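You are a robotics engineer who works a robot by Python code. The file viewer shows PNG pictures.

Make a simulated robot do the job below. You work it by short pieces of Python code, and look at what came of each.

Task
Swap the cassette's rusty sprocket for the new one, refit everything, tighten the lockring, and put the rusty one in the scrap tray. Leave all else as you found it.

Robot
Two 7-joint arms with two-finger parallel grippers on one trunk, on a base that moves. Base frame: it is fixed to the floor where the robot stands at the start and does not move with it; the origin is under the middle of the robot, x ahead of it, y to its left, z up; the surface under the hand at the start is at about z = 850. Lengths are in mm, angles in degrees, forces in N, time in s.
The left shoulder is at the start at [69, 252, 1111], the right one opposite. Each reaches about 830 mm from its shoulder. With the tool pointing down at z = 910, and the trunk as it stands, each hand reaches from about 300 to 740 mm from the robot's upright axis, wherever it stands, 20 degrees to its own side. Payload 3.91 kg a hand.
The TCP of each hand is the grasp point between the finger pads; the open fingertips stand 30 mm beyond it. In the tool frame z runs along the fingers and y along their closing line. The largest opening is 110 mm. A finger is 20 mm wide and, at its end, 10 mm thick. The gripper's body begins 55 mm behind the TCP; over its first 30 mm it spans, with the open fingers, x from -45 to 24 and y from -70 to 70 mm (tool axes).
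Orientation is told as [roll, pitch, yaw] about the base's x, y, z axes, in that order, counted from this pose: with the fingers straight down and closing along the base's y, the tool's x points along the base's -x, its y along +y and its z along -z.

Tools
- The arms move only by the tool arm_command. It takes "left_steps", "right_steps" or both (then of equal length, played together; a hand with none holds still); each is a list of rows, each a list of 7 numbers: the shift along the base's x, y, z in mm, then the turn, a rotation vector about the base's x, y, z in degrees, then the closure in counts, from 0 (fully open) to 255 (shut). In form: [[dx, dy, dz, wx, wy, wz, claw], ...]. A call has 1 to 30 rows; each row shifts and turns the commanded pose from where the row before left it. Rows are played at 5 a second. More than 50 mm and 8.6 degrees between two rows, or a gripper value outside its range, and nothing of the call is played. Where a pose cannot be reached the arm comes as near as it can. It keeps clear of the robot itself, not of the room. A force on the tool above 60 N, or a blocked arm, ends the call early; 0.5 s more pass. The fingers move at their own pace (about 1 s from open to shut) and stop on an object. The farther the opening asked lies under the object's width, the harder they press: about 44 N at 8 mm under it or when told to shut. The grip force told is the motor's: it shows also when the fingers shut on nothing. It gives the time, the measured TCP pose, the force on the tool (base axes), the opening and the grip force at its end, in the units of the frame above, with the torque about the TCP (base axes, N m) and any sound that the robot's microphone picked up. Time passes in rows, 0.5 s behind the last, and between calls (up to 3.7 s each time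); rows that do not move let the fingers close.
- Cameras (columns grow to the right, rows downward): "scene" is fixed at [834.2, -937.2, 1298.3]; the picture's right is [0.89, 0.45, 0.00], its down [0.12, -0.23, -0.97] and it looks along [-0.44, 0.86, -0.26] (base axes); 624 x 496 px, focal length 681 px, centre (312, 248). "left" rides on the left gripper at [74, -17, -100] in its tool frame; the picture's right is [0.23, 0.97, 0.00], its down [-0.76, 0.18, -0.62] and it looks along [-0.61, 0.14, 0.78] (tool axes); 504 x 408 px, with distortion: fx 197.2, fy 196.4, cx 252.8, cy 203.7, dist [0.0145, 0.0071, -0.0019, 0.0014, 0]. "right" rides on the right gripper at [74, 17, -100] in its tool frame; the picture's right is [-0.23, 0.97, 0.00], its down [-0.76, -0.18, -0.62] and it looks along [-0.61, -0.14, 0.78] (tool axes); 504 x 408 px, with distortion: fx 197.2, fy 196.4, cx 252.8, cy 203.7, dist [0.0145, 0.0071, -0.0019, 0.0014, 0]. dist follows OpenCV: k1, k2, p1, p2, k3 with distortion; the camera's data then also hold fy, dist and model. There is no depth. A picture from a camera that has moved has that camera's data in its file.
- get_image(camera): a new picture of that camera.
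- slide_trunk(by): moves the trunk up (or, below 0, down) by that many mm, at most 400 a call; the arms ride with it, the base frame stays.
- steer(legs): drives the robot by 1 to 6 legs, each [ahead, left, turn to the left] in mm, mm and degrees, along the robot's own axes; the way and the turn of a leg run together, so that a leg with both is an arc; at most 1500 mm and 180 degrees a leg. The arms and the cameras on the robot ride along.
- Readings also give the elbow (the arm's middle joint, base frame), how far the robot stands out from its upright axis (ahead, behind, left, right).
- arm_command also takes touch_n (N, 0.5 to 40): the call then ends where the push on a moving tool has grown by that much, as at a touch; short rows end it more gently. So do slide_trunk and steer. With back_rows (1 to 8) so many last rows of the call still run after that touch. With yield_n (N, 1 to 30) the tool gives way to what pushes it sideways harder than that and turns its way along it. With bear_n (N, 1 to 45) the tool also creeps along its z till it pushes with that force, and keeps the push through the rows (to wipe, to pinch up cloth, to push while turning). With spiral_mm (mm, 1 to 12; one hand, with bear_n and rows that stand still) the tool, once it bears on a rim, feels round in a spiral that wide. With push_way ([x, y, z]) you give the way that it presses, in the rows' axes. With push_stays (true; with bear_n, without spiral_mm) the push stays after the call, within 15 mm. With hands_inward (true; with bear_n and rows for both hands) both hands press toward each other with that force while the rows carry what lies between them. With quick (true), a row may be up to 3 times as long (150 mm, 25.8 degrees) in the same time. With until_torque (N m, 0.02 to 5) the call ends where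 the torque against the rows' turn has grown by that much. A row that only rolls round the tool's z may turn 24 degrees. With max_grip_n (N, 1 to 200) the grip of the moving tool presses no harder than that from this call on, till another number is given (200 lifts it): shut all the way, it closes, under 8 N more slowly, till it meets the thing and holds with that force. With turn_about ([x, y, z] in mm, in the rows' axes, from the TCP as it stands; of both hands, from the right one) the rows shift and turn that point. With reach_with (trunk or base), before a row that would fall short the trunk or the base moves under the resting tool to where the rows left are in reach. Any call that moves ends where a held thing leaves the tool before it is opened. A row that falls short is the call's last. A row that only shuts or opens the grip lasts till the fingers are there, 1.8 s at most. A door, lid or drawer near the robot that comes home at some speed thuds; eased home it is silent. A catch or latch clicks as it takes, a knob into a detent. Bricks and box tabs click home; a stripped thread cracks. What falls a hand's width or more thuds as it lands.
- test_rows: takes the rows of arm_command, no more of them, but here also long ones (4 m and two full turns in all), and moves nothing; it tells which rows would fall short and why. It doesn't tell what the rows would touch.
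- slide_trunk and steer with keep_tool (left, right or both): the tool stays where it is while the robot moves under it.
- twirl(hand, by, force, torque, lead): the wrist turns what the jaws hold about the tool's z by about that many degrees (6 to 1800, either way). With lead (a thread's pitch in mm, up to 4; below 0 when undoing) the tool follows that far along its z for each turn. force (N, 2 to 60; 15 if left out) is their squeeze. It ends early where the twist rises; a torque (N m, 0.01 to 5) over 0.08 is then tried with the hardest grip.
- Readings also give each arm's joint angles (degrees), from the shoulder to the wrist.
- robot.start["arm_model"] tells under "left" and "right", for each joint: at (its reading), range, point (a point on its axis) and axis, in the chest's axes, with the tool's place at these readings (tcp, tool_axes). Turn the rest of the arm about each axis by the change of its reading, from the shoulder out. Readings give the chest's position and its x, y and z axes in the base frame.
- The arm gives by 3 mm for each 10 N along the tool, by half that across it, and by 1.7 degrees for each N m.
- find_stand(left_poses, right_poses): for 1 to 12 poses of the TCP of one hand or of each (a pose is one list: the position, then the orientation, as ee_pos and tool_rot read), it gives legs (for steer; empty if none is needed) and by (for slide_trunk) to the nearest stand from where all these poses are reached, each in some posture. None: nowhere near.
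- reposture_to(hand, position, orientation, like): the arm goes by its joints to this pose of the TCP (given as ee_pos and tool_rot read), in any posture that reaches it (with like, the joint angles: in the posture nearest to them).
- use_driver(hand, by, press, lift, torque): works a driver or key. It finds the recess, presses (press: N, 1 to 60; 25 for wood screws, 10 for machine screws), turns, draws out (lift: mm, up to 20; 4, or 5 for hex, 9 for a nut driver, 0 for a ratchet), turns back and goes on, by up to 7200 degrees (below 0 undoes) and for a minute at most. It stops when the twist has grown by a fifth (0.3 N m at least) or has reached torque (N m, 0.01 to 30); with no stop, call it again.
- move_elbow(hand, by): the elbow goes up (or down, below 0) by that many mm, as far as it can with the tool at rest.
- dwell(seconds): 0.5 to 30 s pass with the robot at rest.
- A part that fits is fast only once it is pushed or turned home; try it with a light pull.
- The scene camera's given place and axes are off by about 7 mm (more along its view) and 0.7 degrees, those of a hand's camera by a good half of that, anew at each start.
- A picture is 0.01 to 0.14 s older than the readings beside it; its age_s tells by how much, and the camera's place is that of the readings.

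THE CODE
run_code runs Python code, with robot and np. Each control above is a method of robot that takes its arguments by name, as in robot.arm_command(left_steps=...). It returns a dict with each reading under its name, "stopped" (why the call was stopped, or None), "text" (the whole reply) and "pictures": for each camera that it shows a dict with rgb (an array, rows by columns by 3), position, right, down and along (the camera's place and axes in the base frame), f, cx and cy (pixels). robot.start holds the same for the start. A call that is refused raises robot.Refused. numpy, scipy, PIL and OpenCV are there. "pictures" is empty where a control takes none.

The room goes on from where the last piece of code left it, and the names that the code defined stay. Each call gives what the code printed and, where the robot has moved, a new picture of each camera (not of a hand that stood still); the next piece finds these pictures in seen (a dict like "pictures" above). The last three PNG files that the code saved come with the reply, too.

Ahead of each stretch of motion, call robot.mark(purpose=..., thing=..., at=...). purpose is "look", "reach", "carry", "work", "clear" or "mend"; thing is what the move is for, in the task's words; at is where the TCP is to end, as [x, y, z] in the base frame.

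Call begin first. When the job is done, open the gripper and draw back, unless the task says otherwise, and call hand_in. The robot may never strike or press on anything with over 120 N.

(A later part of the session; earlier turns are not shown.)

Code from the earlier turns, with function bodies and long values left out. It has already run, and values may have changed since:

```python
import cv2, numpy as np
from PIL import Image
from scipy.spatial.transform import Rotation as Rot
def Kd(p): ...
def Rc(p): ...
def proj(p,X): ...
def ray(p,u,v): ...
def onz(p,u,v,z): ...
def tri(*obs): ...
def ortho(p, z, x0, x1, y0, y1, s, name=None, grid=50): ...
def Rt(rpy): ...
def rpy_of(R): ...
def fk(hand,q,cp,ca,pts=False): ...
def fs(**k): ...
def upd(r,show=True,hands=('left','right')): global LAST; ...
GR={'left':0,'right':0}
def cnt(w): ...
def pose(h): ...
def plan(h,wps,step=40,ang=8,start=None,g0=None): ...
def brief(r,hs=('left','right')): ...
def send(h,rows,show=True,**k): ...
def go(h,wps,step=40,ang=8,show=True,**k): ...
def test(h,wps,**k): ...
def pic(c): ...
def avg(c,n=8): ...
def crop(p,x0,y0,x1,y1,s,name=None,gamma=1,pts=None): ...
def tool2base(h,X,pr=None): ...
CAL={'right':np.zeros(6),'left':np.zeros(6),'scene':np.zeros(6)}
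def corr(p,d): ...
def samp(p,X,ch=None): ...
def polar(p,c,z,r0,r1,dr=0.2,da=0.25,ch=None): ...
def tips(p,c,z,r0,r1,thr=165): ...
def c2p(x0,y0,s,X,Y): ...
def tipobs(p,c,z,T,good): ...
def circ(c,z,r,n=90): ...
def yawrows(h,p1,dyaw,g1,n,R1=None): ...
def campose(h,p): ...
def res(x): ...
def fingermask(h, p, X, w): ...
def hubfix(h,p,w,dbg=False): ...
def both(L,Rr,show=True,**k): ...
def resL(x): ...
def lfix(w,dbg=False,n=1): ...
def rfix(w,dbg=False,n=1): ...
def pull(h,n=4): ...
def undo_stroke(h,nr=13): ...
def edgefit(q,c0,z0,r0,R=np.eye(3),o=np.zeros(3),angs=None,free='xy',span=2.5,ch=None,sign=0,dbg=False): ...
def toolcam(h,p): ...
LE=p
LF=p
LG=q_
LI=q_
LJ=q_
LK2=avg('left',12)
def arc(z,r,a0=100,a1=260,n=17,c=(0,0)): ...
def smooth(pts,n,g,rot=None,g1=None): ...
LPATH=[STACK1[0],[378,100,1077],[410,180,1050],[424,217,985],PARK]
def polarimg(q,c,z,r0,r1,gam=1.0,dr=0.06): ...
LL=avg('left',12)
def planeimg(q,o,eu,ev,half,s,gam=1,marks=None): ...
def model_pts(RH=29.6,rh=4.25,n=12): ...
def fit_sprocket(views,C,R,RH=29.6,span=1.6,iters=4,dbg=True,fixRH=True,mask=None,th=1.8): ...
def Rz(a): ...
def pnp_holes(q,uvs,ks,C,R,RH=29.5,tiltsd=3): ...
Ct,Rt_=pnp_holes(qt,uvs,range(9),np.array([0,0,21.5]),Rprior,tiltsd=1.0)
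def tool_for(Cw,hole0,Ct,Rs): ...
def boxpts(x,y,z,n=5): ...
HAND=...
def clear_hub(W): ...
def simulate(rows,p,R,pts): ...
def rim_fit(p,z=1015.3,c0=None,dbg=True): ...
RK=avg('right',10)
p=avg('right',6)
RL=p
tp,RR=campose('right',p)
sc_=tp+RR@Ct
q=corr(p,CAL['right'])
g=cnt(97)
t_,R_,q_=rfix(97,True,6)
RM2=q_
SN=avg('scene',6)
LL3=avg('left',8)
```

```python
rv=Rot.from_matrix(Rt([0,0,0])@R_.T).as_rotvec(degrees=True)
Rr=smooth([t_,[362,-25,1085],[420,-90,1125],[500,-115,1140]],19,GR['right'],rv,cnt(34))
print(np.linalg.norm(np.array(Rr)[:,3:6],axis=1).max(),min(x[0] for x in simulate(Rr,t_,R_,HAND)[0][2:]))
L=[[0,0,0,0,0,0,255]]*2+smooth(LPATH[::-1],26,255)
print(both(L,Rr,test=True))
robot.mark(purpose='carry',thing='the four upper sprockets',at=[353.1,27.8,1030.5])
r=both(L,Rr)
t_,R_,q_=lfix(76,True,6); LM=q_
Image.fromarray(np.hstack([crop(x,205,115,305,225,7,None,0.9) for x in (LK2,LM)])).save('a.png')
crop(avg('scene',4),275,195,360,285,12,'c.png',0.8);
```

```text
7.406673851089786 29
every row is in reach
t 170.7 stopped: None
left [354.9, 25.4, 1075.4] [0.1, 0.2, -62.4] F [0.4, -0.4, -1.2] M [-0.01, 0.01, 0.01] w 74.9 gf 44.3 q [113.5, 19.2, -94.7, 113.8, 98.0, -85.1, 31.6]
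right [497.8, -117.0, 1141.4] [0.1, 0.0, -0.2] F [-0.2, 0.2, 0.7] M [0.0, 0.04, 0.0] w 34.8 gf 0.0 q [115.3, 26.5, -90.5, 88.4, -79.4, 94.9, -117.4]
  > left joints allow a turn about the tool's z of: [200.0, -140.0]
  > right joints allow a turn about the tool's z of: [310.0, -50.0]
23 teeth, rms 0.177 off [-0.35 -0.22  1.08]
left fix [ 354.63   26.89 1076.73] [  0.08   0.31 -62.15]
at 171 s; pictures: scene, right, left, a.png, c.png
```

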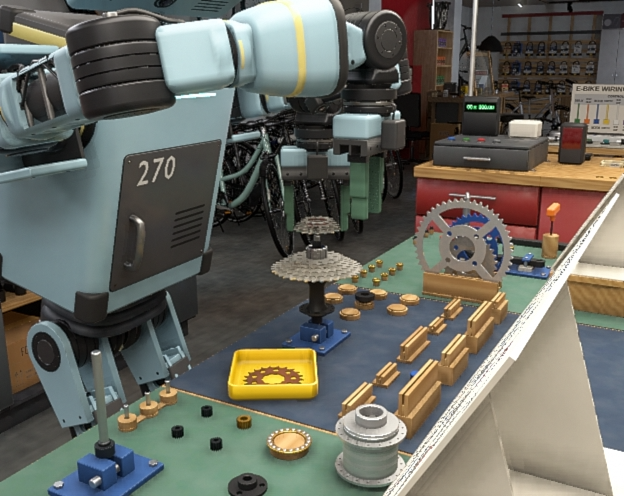

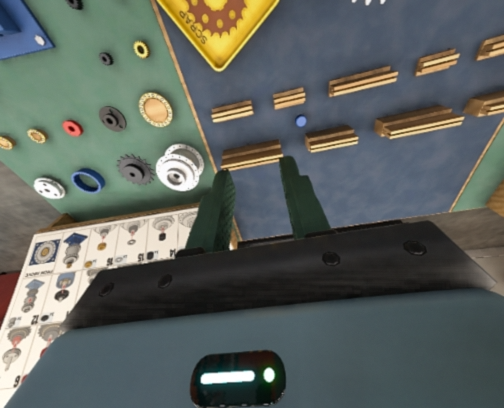

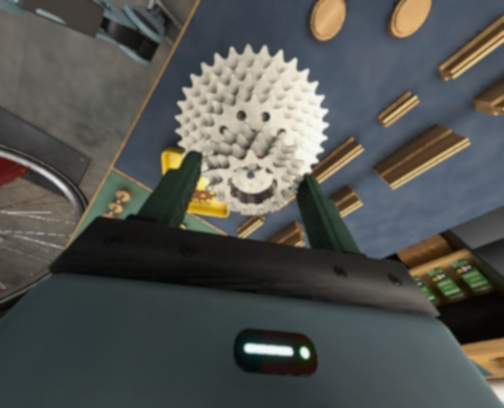

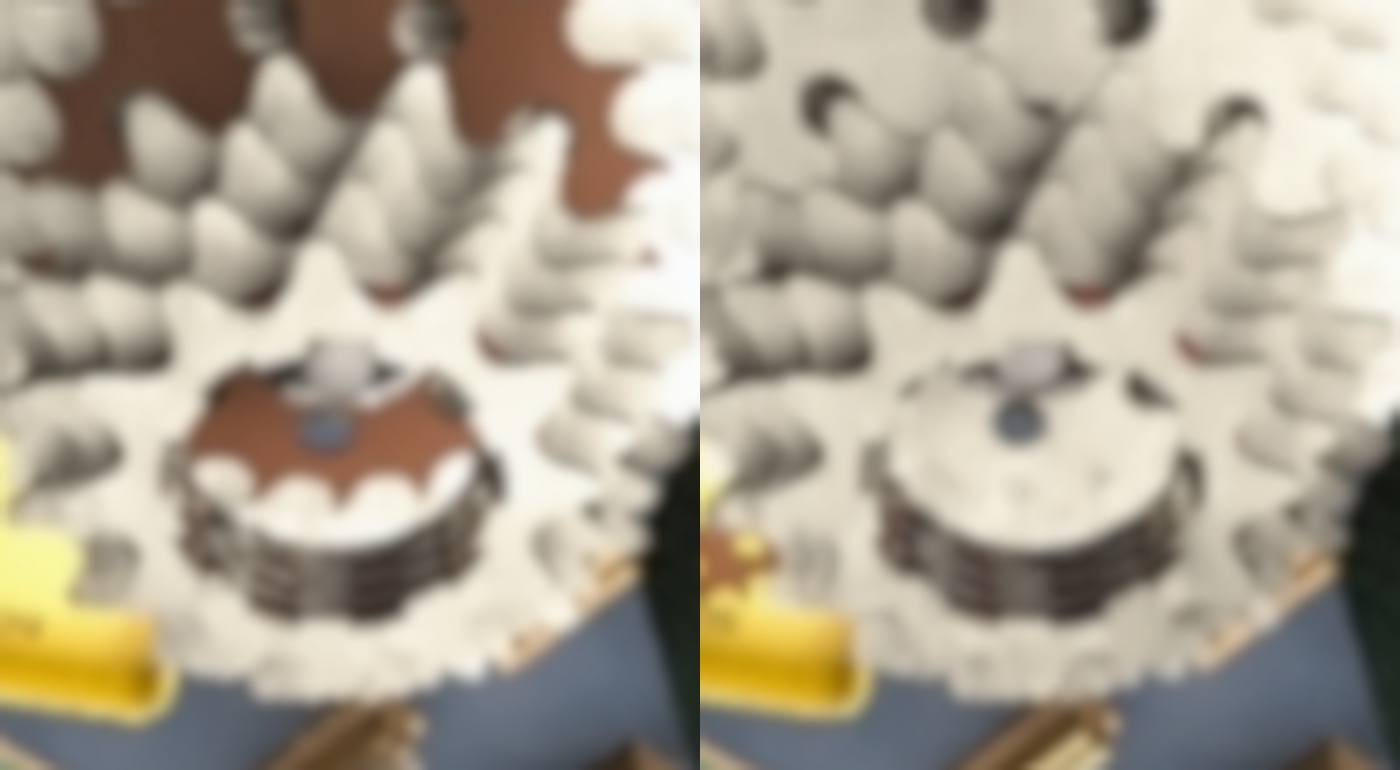

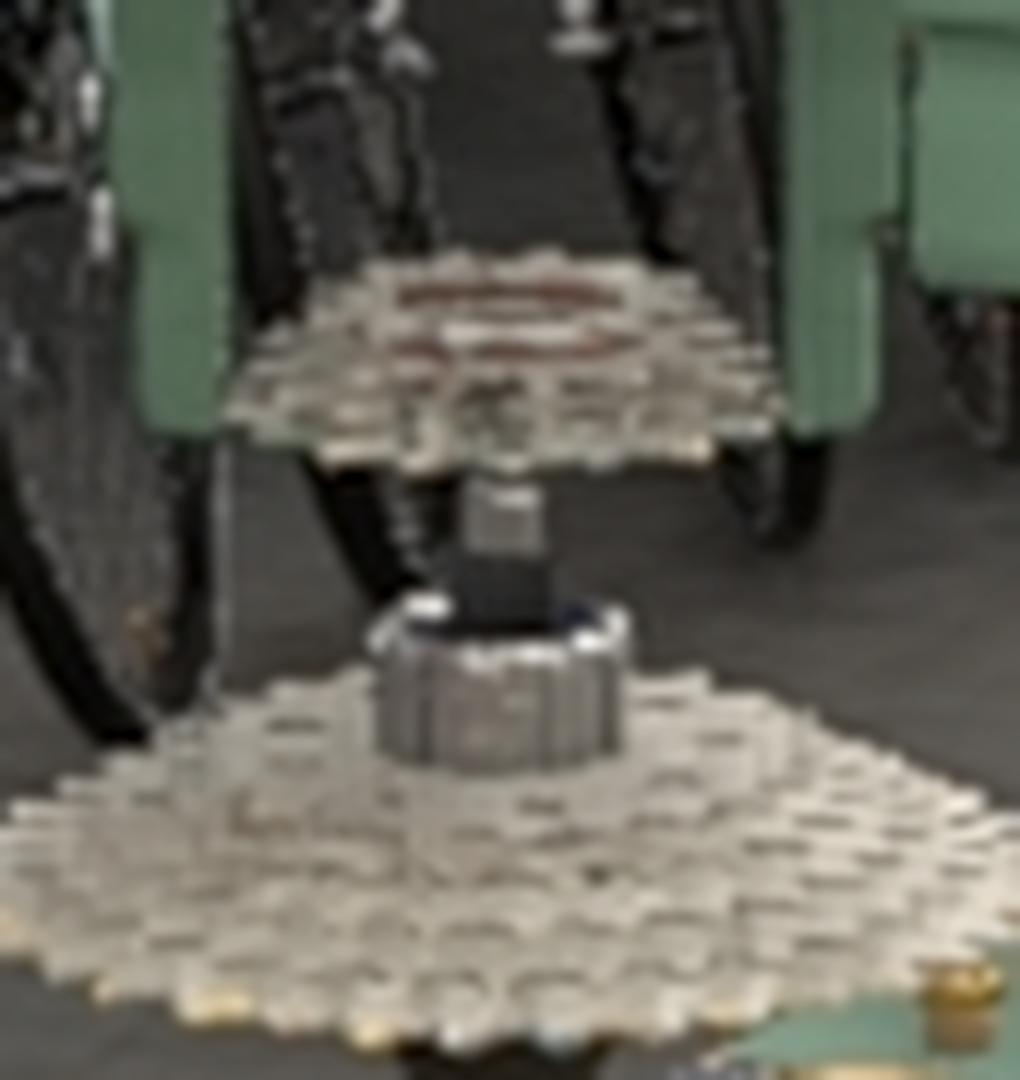

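```python
TG=np.array([353.08,27.75])
r=send('left',smooth([t_,[*TG,1051]],9,255),touch_n=3)
t_,R_,q_=lfix(76,True,8); LN=q_
Image.fromarray(np.hstack([crop(x,205,115,305,225,7,None,0.9) for x in (LJ,LN)])).save('a.png')
```

```text
t 172.7 stopped: None
left [351.9, 27.8, 1049.1] [0.1, 0.2, -62.3] F [0.6, -0.4, -1.8] M [-0.03, -0.01, -0.01] w 74.9 gf 44.1 q [111.0, 19.2, -96.7, 114.5, 94.6, -83.4, 32.4]
  > left joints allow a turn about the tool's z of: [200.0, -140.0]
24 teeth, rms 0.18 off [ 0.65  1.77 -0.55]
left fix [ 352.81   27.82 1050.78] [  0.16   0.28 -62.12]
at 173 s; pictures: scene, left, a.png
```

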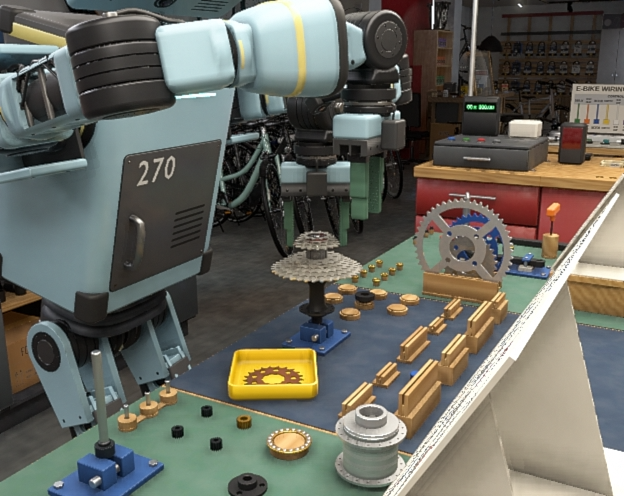

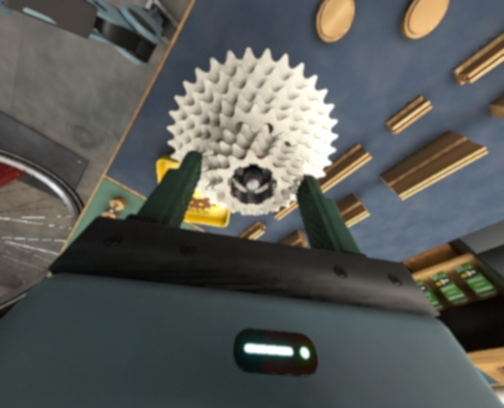

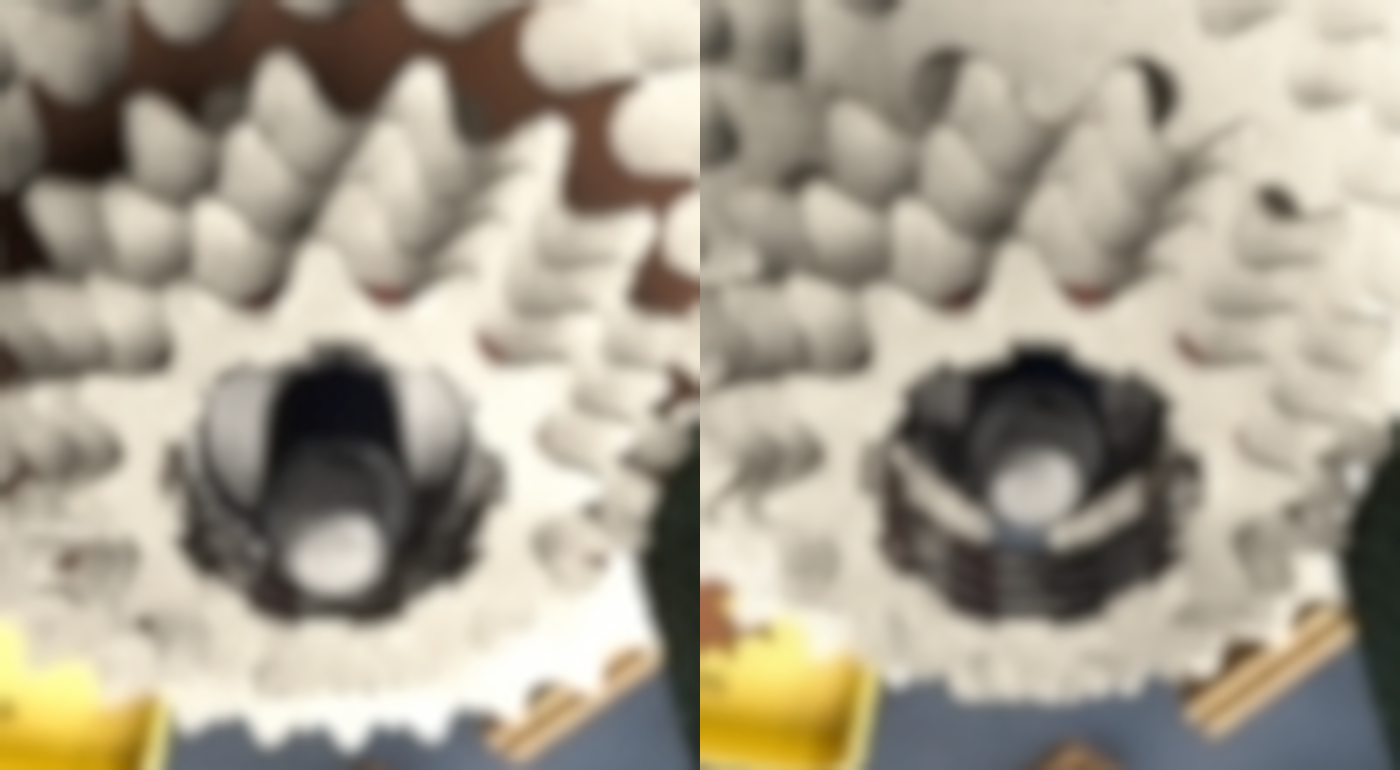

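```python
r=send('left',[[0.15,-0.05,-0.9,0,0,0,255]]*2+[[0,0,-0.8,0,0,0,255]]*10,touch_n=3)
t_,R_,q_=lfix(76,True,8); LO=q_
Image.fromarray(np.hstack([crop(x,205,115,305,225,7,None,0.9) for x in (LJ,LO)])).save('a.png')
crop(avg('scene',4),275,210,360,285,12,'c.png',0.8);
```

```text
t 175.4 stopped: stopped in row 11 (left hand): the force on the tool changed by as much as was asked; the commanded pose now lies on the row's line, as far along as the tool got
left [352.8, 27.4, 1042.5] [0.1, -0.1, -62.2] F [0.9, -0.5, -0.7] M [-0.02, -0.02, -0.01] w 74.9 gf 44.0 q [110.4, 19.3, -97.2, 114.8, 93.6, -82.9, 32.6]
  > left joints allow a turn about the tool's z of: [200.0, -140.0]
  > stopped in row 11 (left hand): the force on the tool changed by as much as was asked; the commanded pose now lies on the row's line, as far along as the tool got
29 teeth, rms 0.21 off [0.78 1.03 0.11]
left fix [ 352.67   28.24 1045.09] [  0.25   0.02 -62.14]
at 175 s; pictures: scene, left, a.png, c.png
```

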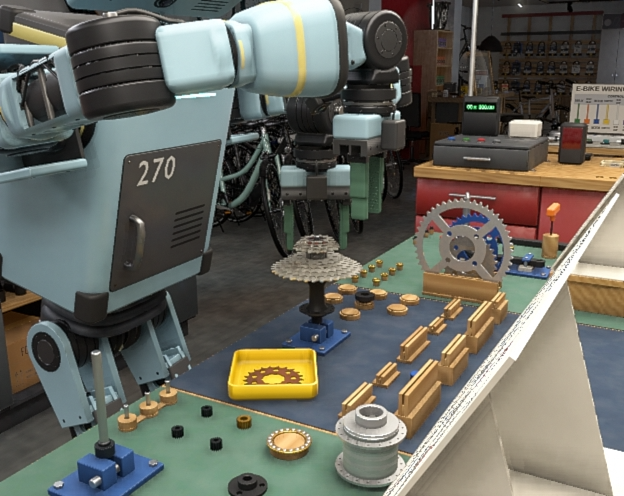

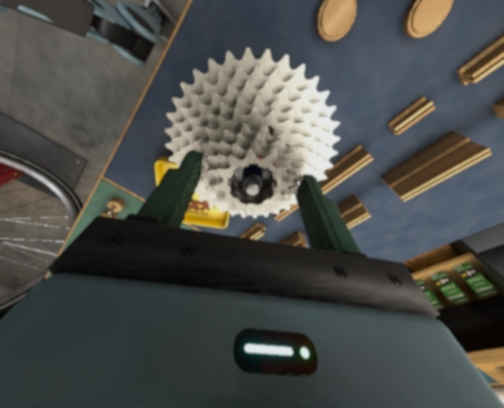

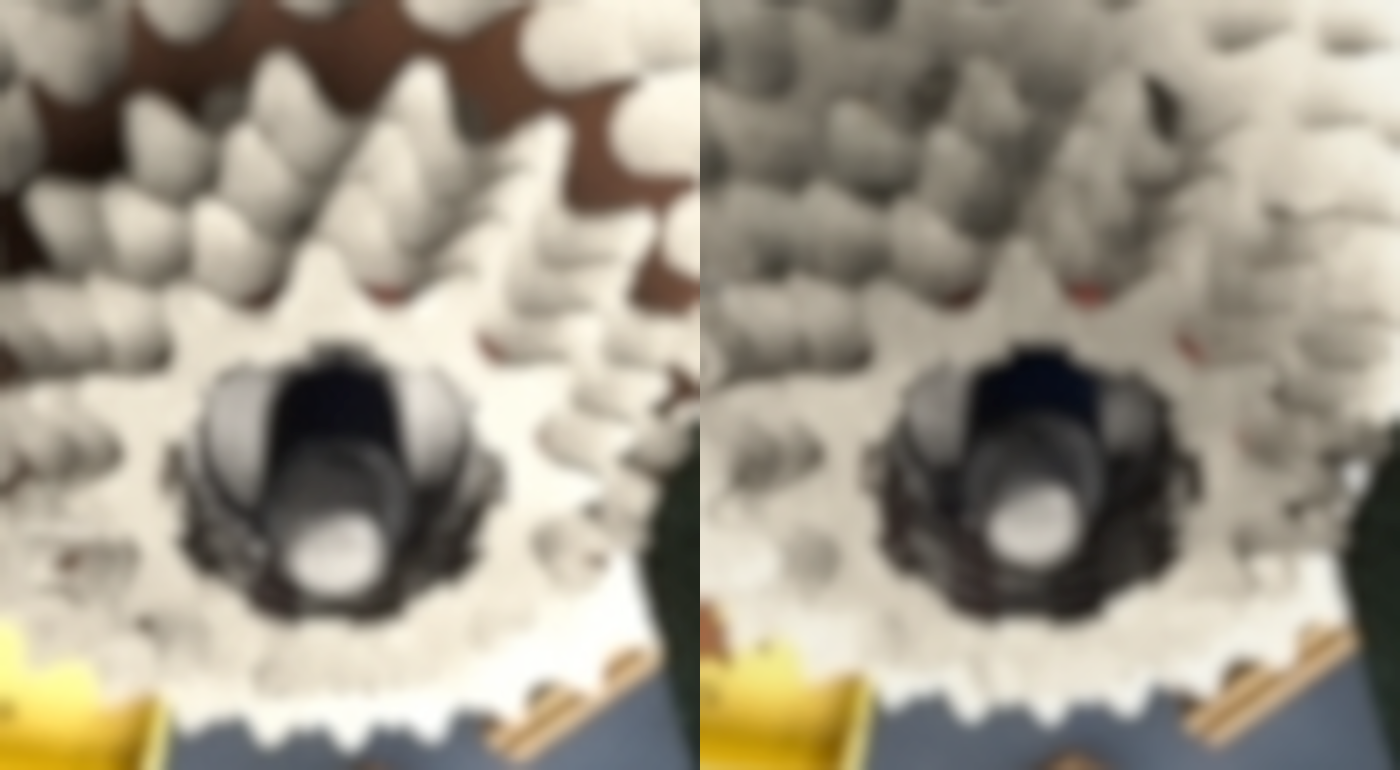

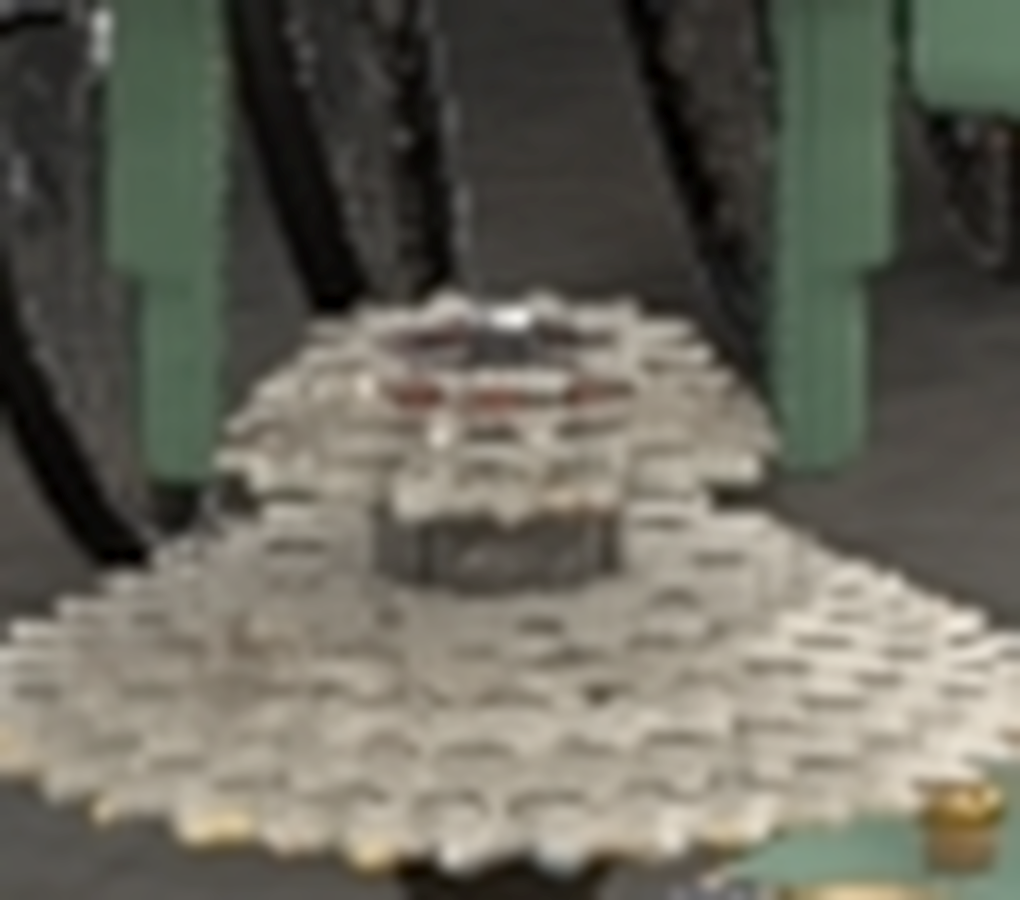

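```python
r=send('left',[[0.35,-0.45,0,0,0,0,255],[0,0,0,0,0,0,255]]+[[0,0,-0.7,0,0,0,255]]*10,touch_n=3.5)
t_,R_,q_=lfix(76,True,8); LP=q_
Image.fromarray(np.hstack([crop(x,205,115,305,225,7,None,0.9) for x in (LJ,LP)])).save('a.png')
crop(avg('scene',4),275,210,360,285,12,'c.png',0.8);
```

```text
t 177.5 stopped: stopped in row 8 (left hand): the force on the tool changed by as much as was asked; the commanded pose now lies on the row's line, as far along as the tool got
left [352.4, 27.5, 1042.8] [0.2, -0.1, -62.2] F [0.0, -0.1, 0.7] M [0.0, -0.02, 0.02] w 74.9 gf 43.5 q [110.4, 19.3, -97.1, 114.9, 93.6, -83.0, 32.7]
  > left joints allow a turn about the tool's z of: [200.0, -140.0]
  > stopped in row 8 (left hand): the force on the tool changed by as much as was asked; the commanded pose now lies on the row's line, as far along as the tool got
29 teeth, rms 0.189 off [0.84 1.   0.01]
left fix [ 352.34   28.34 1045.28] [  0.27   0.03 -62.15]
at 178 s; pictures: scene, a.png, c.png
```

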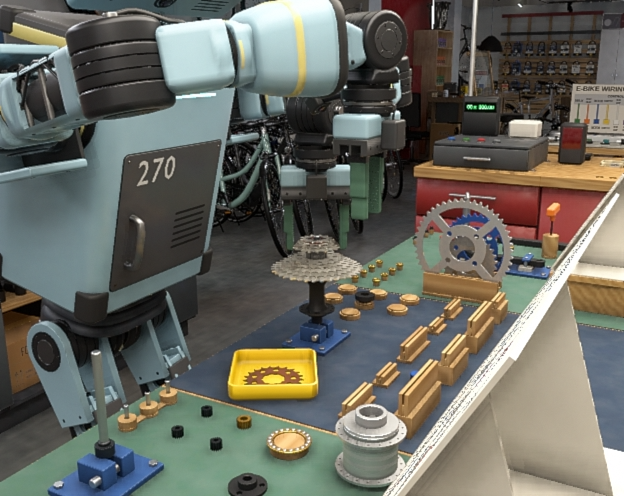

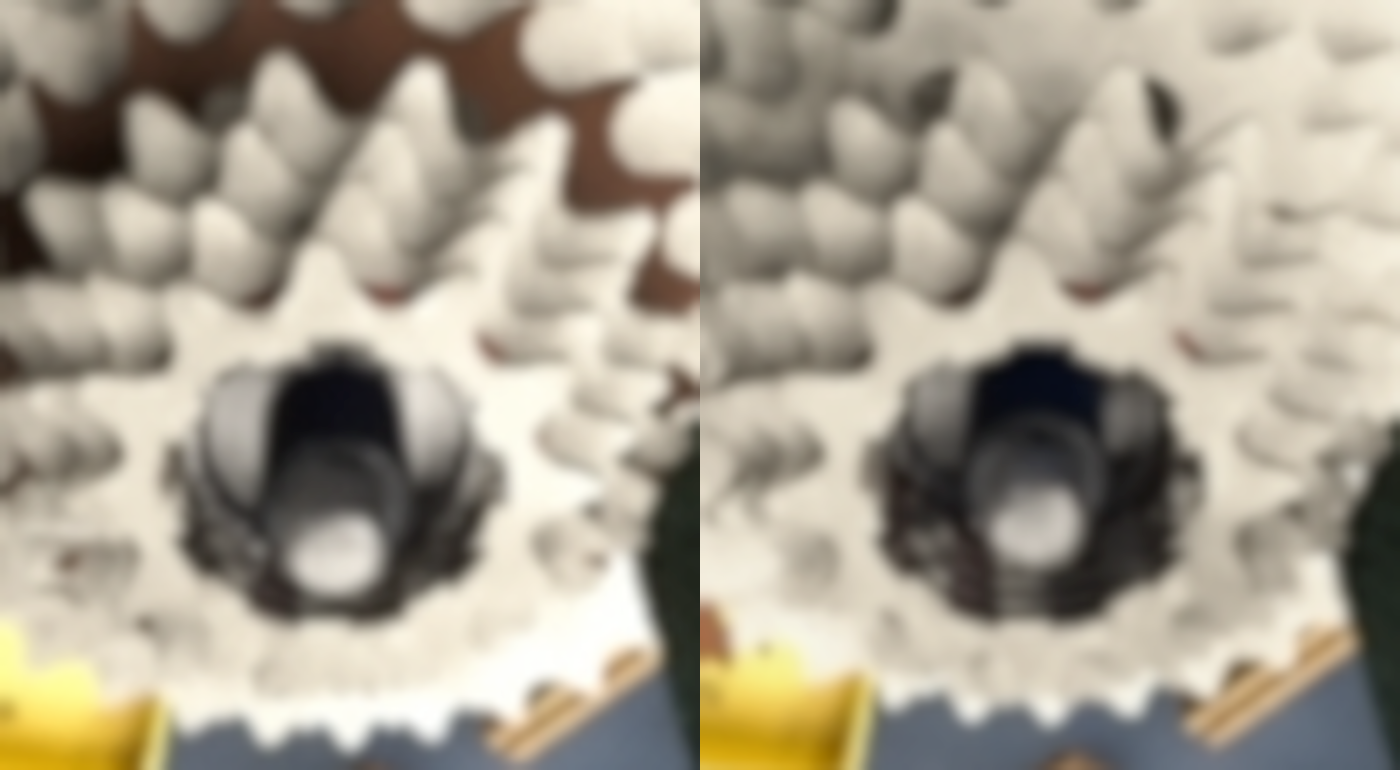

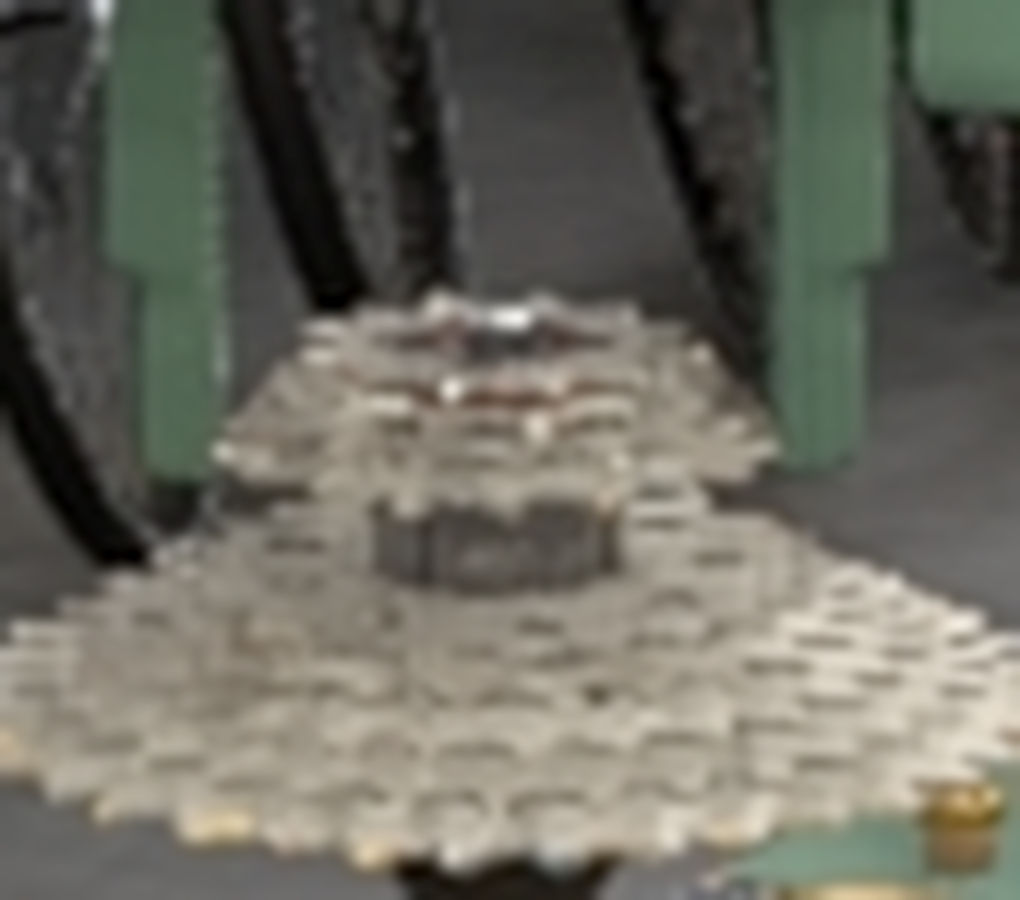

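```python
r=send('left',[[0.22,-0.19,0,0,0,0,255]]*6+[[0,0,0,0,0,0,255]]*2,bear_n=2.5)
t_,R_,q_=lfix(76,True,8); LQ=q_
Image.fromarray(np.hstack([crop(x,205,115,305,225,7,None,0.9) for x in (LI,LQ)])).save('a.png')
crop(avg('scene',4),275,210,360,285,12,'c.png',0.8);
```

```text
t 179.3 stopped: None
left [353.2, 26.9, 1039.5] [0.3, 0.1, -62.2] F [-1.3, 3.4, -0.3] M [0.1, 0.06, 0.0] w 74.9 gf 43.8 q [110.0, 19.0, -97.4, 114.4, 93.3, -83.0, 32.6]
  > left_mean force: [-0.68, 2.75, -0.17]
  > right_mean force: [0.29, -0.06, -0.28]
  > left joints allow a turn about the tool's z of: [200.0, -140.0]
29 teeth, rms 0.17099999999999999 off [0.72 0.55 0.52]
left fix [ 353.12   27.65 1041.98] [  0.29   0.28 -62.08]
at 179 s; pictures: scene, left, a.png, c.png
```

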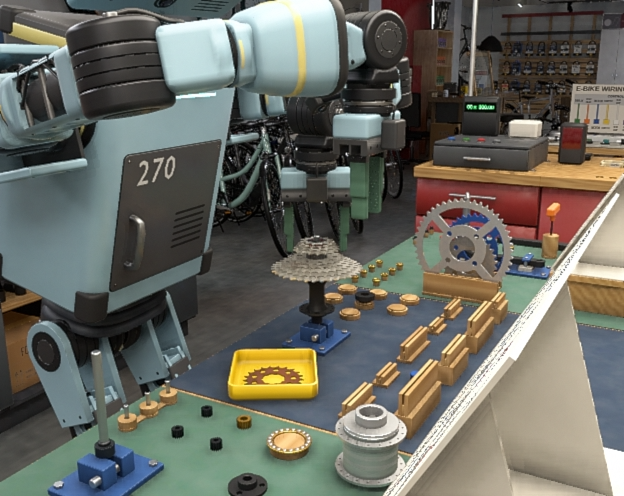

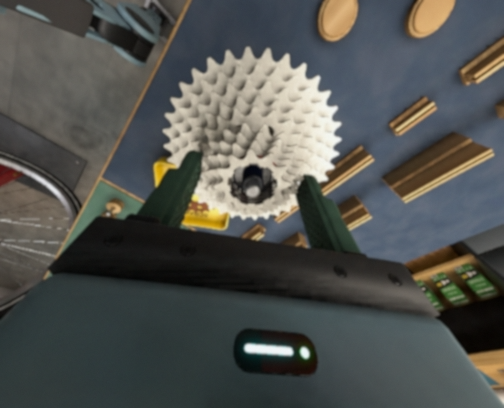

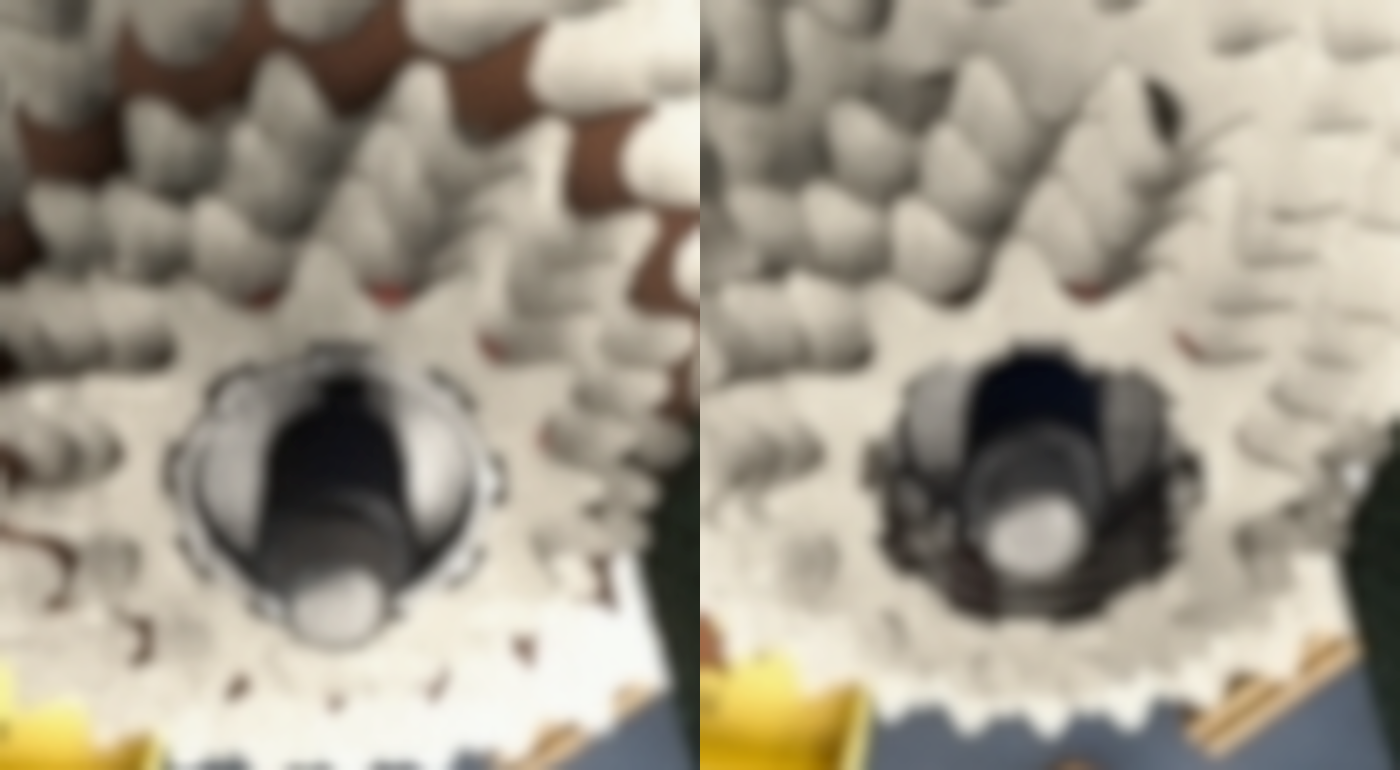

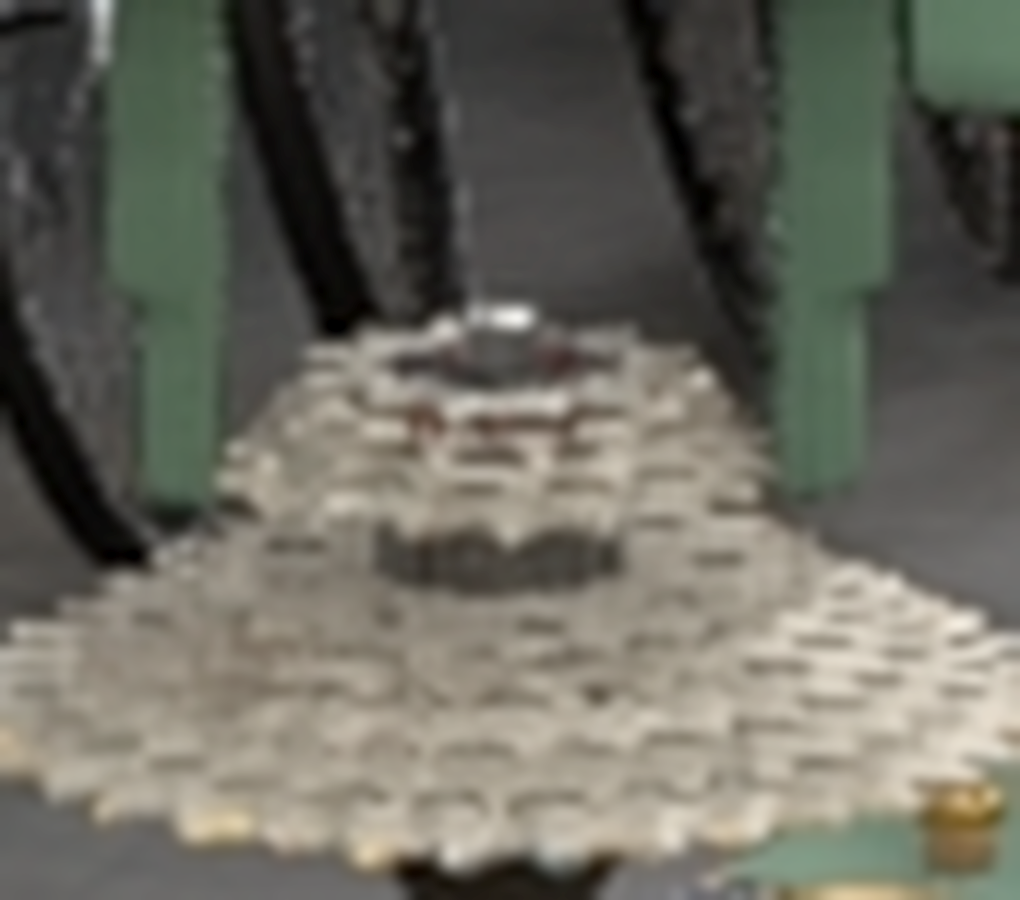

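```python
r=send('left',[[-0.05,0.12,-0.7,0,0,0,255]]*2+[[0,0,-0.8,0,0,0,255]]*6,touch_n=5)
t_,R_,q_=lfix(76,True,8); LR=q_
Image.fromarray(np.hstack([crop(x,205,115,305,225,7,None,0.9) for x in (LI,LR)])).save('a.png')
crop(avg('scene',4),275,210,360,285,12,'c.png',0.8);
```

```text
t 181.5 stopped: None
left [352.6, 28.0, 1033.8] [0.3, 0.1, -62.2] F [-1.7, 3.0, -0.6] M [0.06, 0.05, -0.01] w 74.9 gf 44.5 q [109.4, 19.0, -97.9, 114.4, 92.4, -82.5, 32.7]
  > left joints allow a turn about the tool's z of: [200.0, -140.0]
29 teeth, rms 0.174 off [0.77 1.12 0.58]
left fix [ 353.18   27.68 1035.33] [  0.21   0.27 -62.15]
at 182 s; pictures: scene, left, a.png, c.png
```

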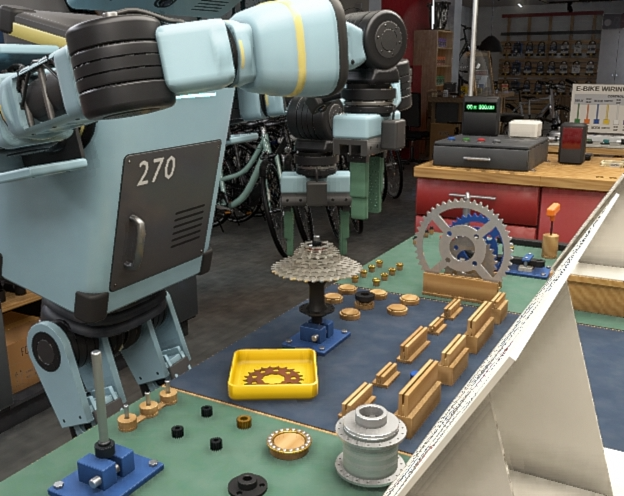

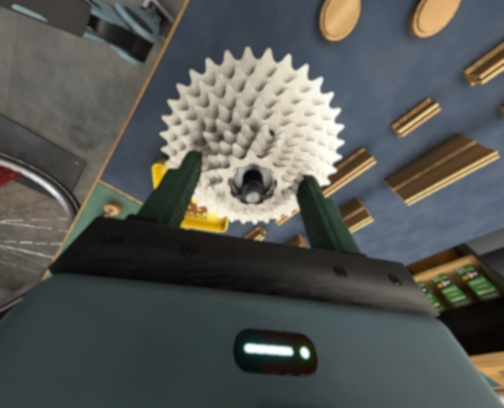

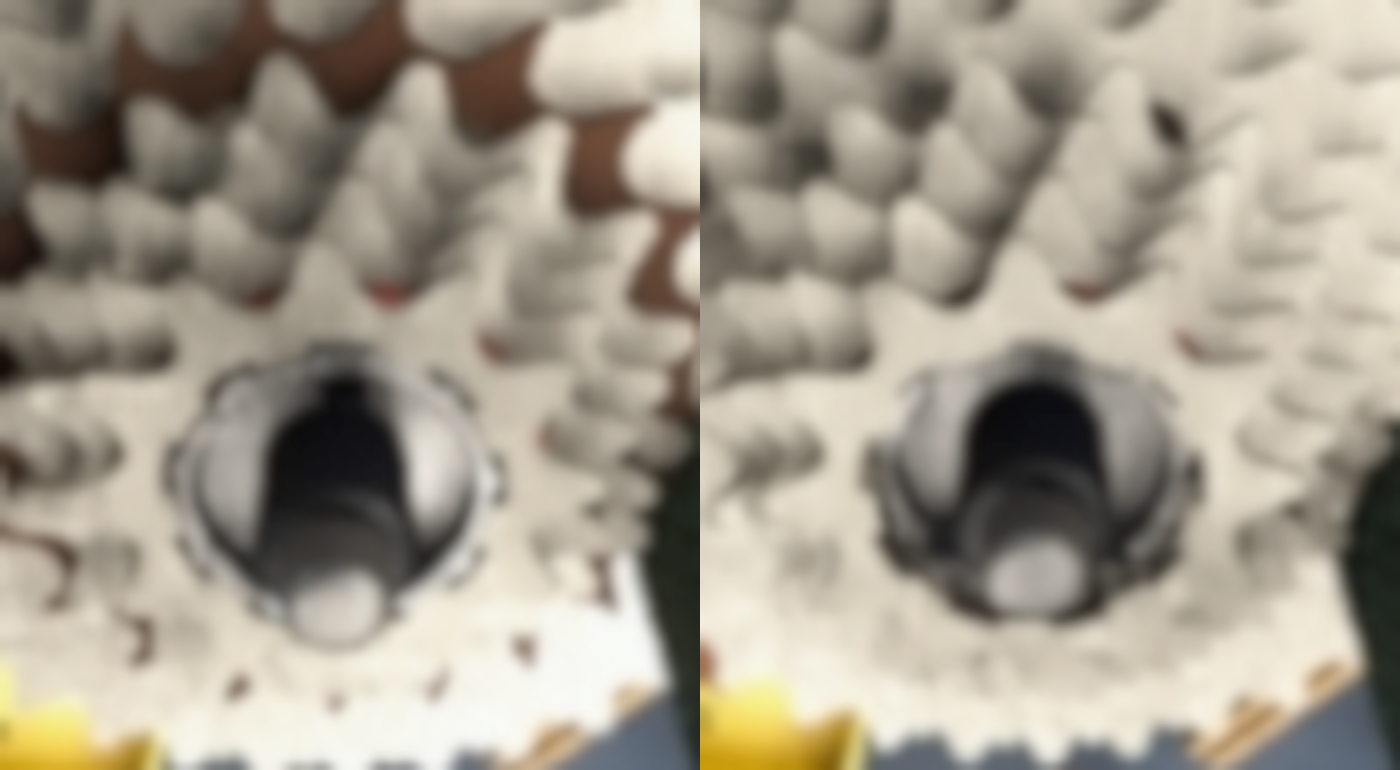

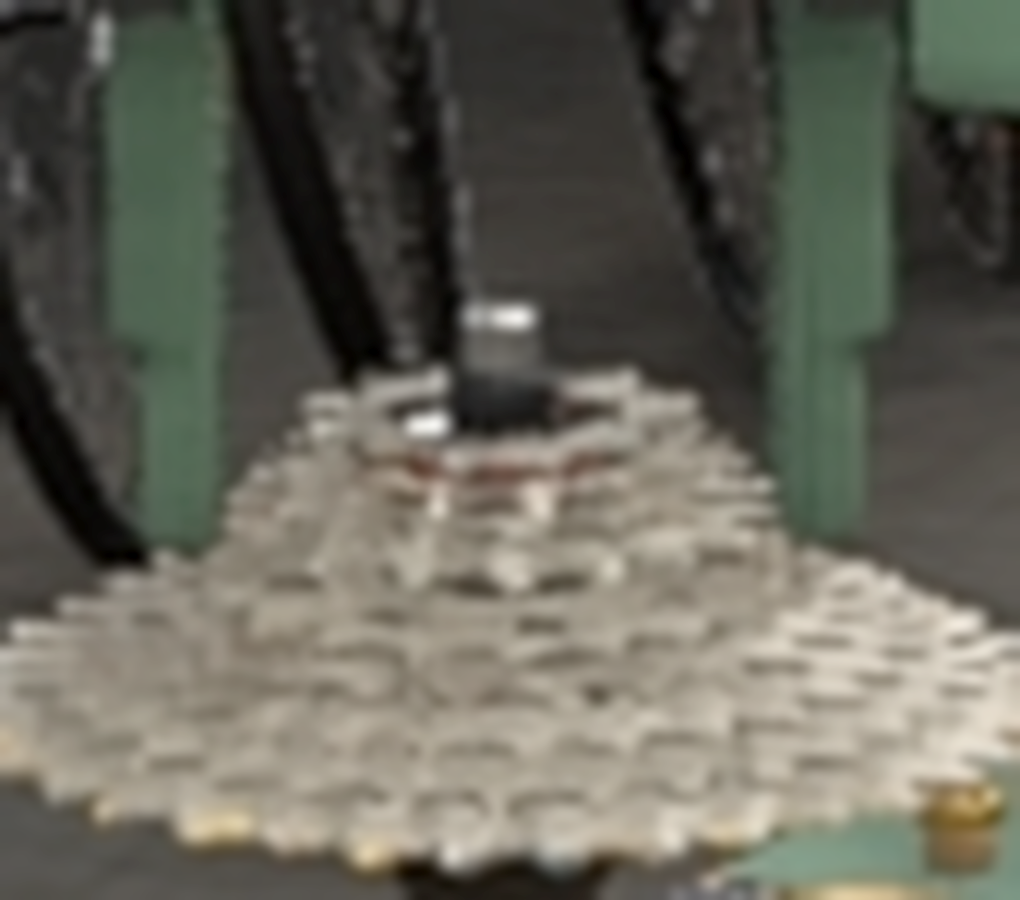

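```python
r=send('left',[[-0.08,0.12,-0.7,0,0,0,255]]*2+[[0,0,-0.8,0,0,0,255]]*9,touch_n=6)
t_,R_,q_=lfix(76,True,8); LS=q_
Image.fromarray(np.hstack([crop(x,205,115,305,225,7,None,0.9) for x in (LI,LS)])).save('a.png')
crop(avg('scene',4),275,210,360,285,12,'c.png',0.8);
```

```text
t 184.1 stopped: stopped in row 10 (left hand): the force on the tool changed by as much as was asked; the commanded pose now lies on the row's line, as far along as the tool got
left [352.4, 27.1, 1028.7] [0.3, 0.0, -62.2] F [-0.1, 1.1, 0.7] M [0.04, 0.01, -0.01] w 74.9 gf 44.1 q [108.8, 19.1, -98.2, 114.5, 91.7, -82.2, 32.8]
  > left joints allow a turn about the tool's z of: [200.0, -140.0]
  > stopped in row 10 (left hand): the force on the tool changed by as much as was asked; the commanded pose now lies on the row's line, as far along as the tool got
25 teeth, rms 0.22799999999999998 off [2.05 1.59 0.07]
left fix [ 353.05   27.8  1030.3 ] [  0.18   0.04 -62.1 ]
at 184 s; pictures: scene, left, a.png, c.png
```

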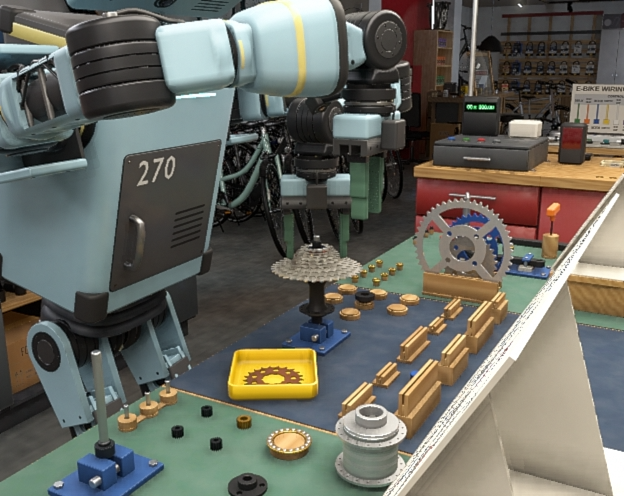

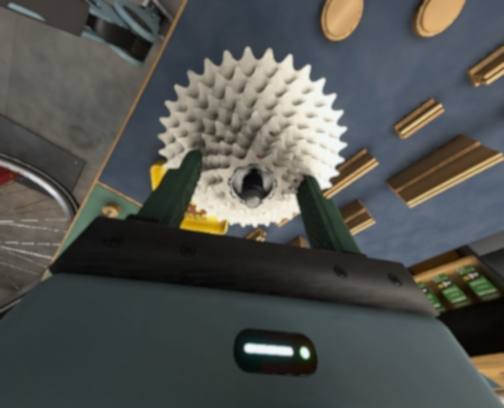

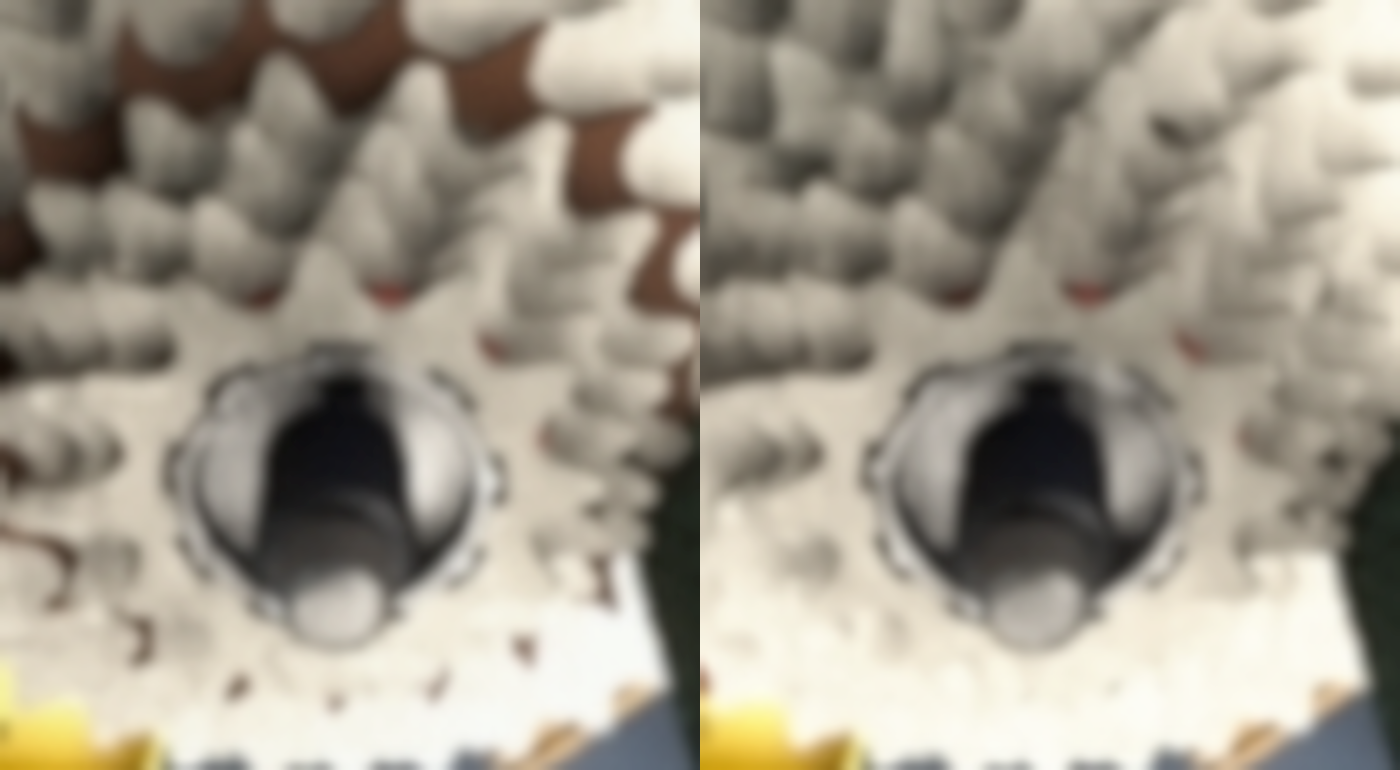

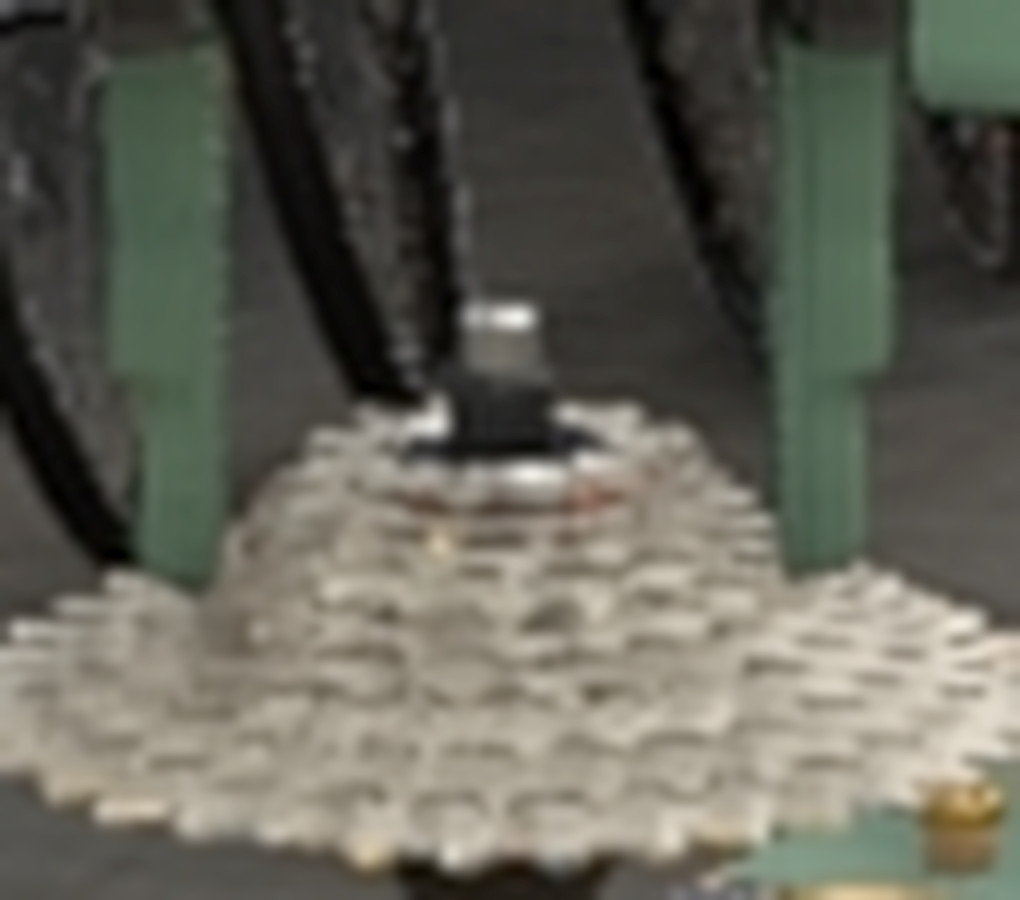

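```python
robot.mark(purpose='clear',thing='the four upper sprockets',at=[353,28,1047])
g=cnt(84)
r=send('left',[[0,0,0.5,0,0,0,g],[0,0,0,0,0,0,g],[0,0,5,0,0,0,g],[0,0,12,0,0,0,g]])
t_,R_,q_=lfix(84,True,8); LT=q_
Image.fromarray(np.hstack([ortho(x,1016.8,313,393,-12,68,9,None,grid=0) for x in (LG,LT)])).save('a.png')
ST=avg('scene',6); crop(ST,275,210,360,285,12,'c.png',0.8);
qf=corr(LF,CAL['left']); print(edgefit(qf,(357,223),877,8.5,free='xyr',dbg=True).round(2),edgefit(corr(LE,CAL['left']),(357,223),877,8.5,free='xyr',dbg=True).round(2))
```

```text
t 185.5 stopped: None
left [352.3, 28.3, 1046.9] [0.3, -0.1, -62.2] F [-0.4, 0.5, -0.3] M [0.0, -0.01, -0.02] w 83.5 gf 0.0 q [110.3, 19.5, -96.5, 114.9, 93.8, -83.6, 32.6]
  > left joints allow a turn about the tool's z of: [200.0, -140.0]
28 teeth, rms 0.183 off [ 0.81 -0.17  0.53]
left fix [ 352.45   28.75 1048.67] [  0.28   0.06 -62.11]
60 pts rms 0.28
60 pts rms 0.09
[356.21 223.87 877.     8.3 ] [357.06 222.91 877.     8.41]
at 185 s; pictures: scene, left, a.png, c.png
```

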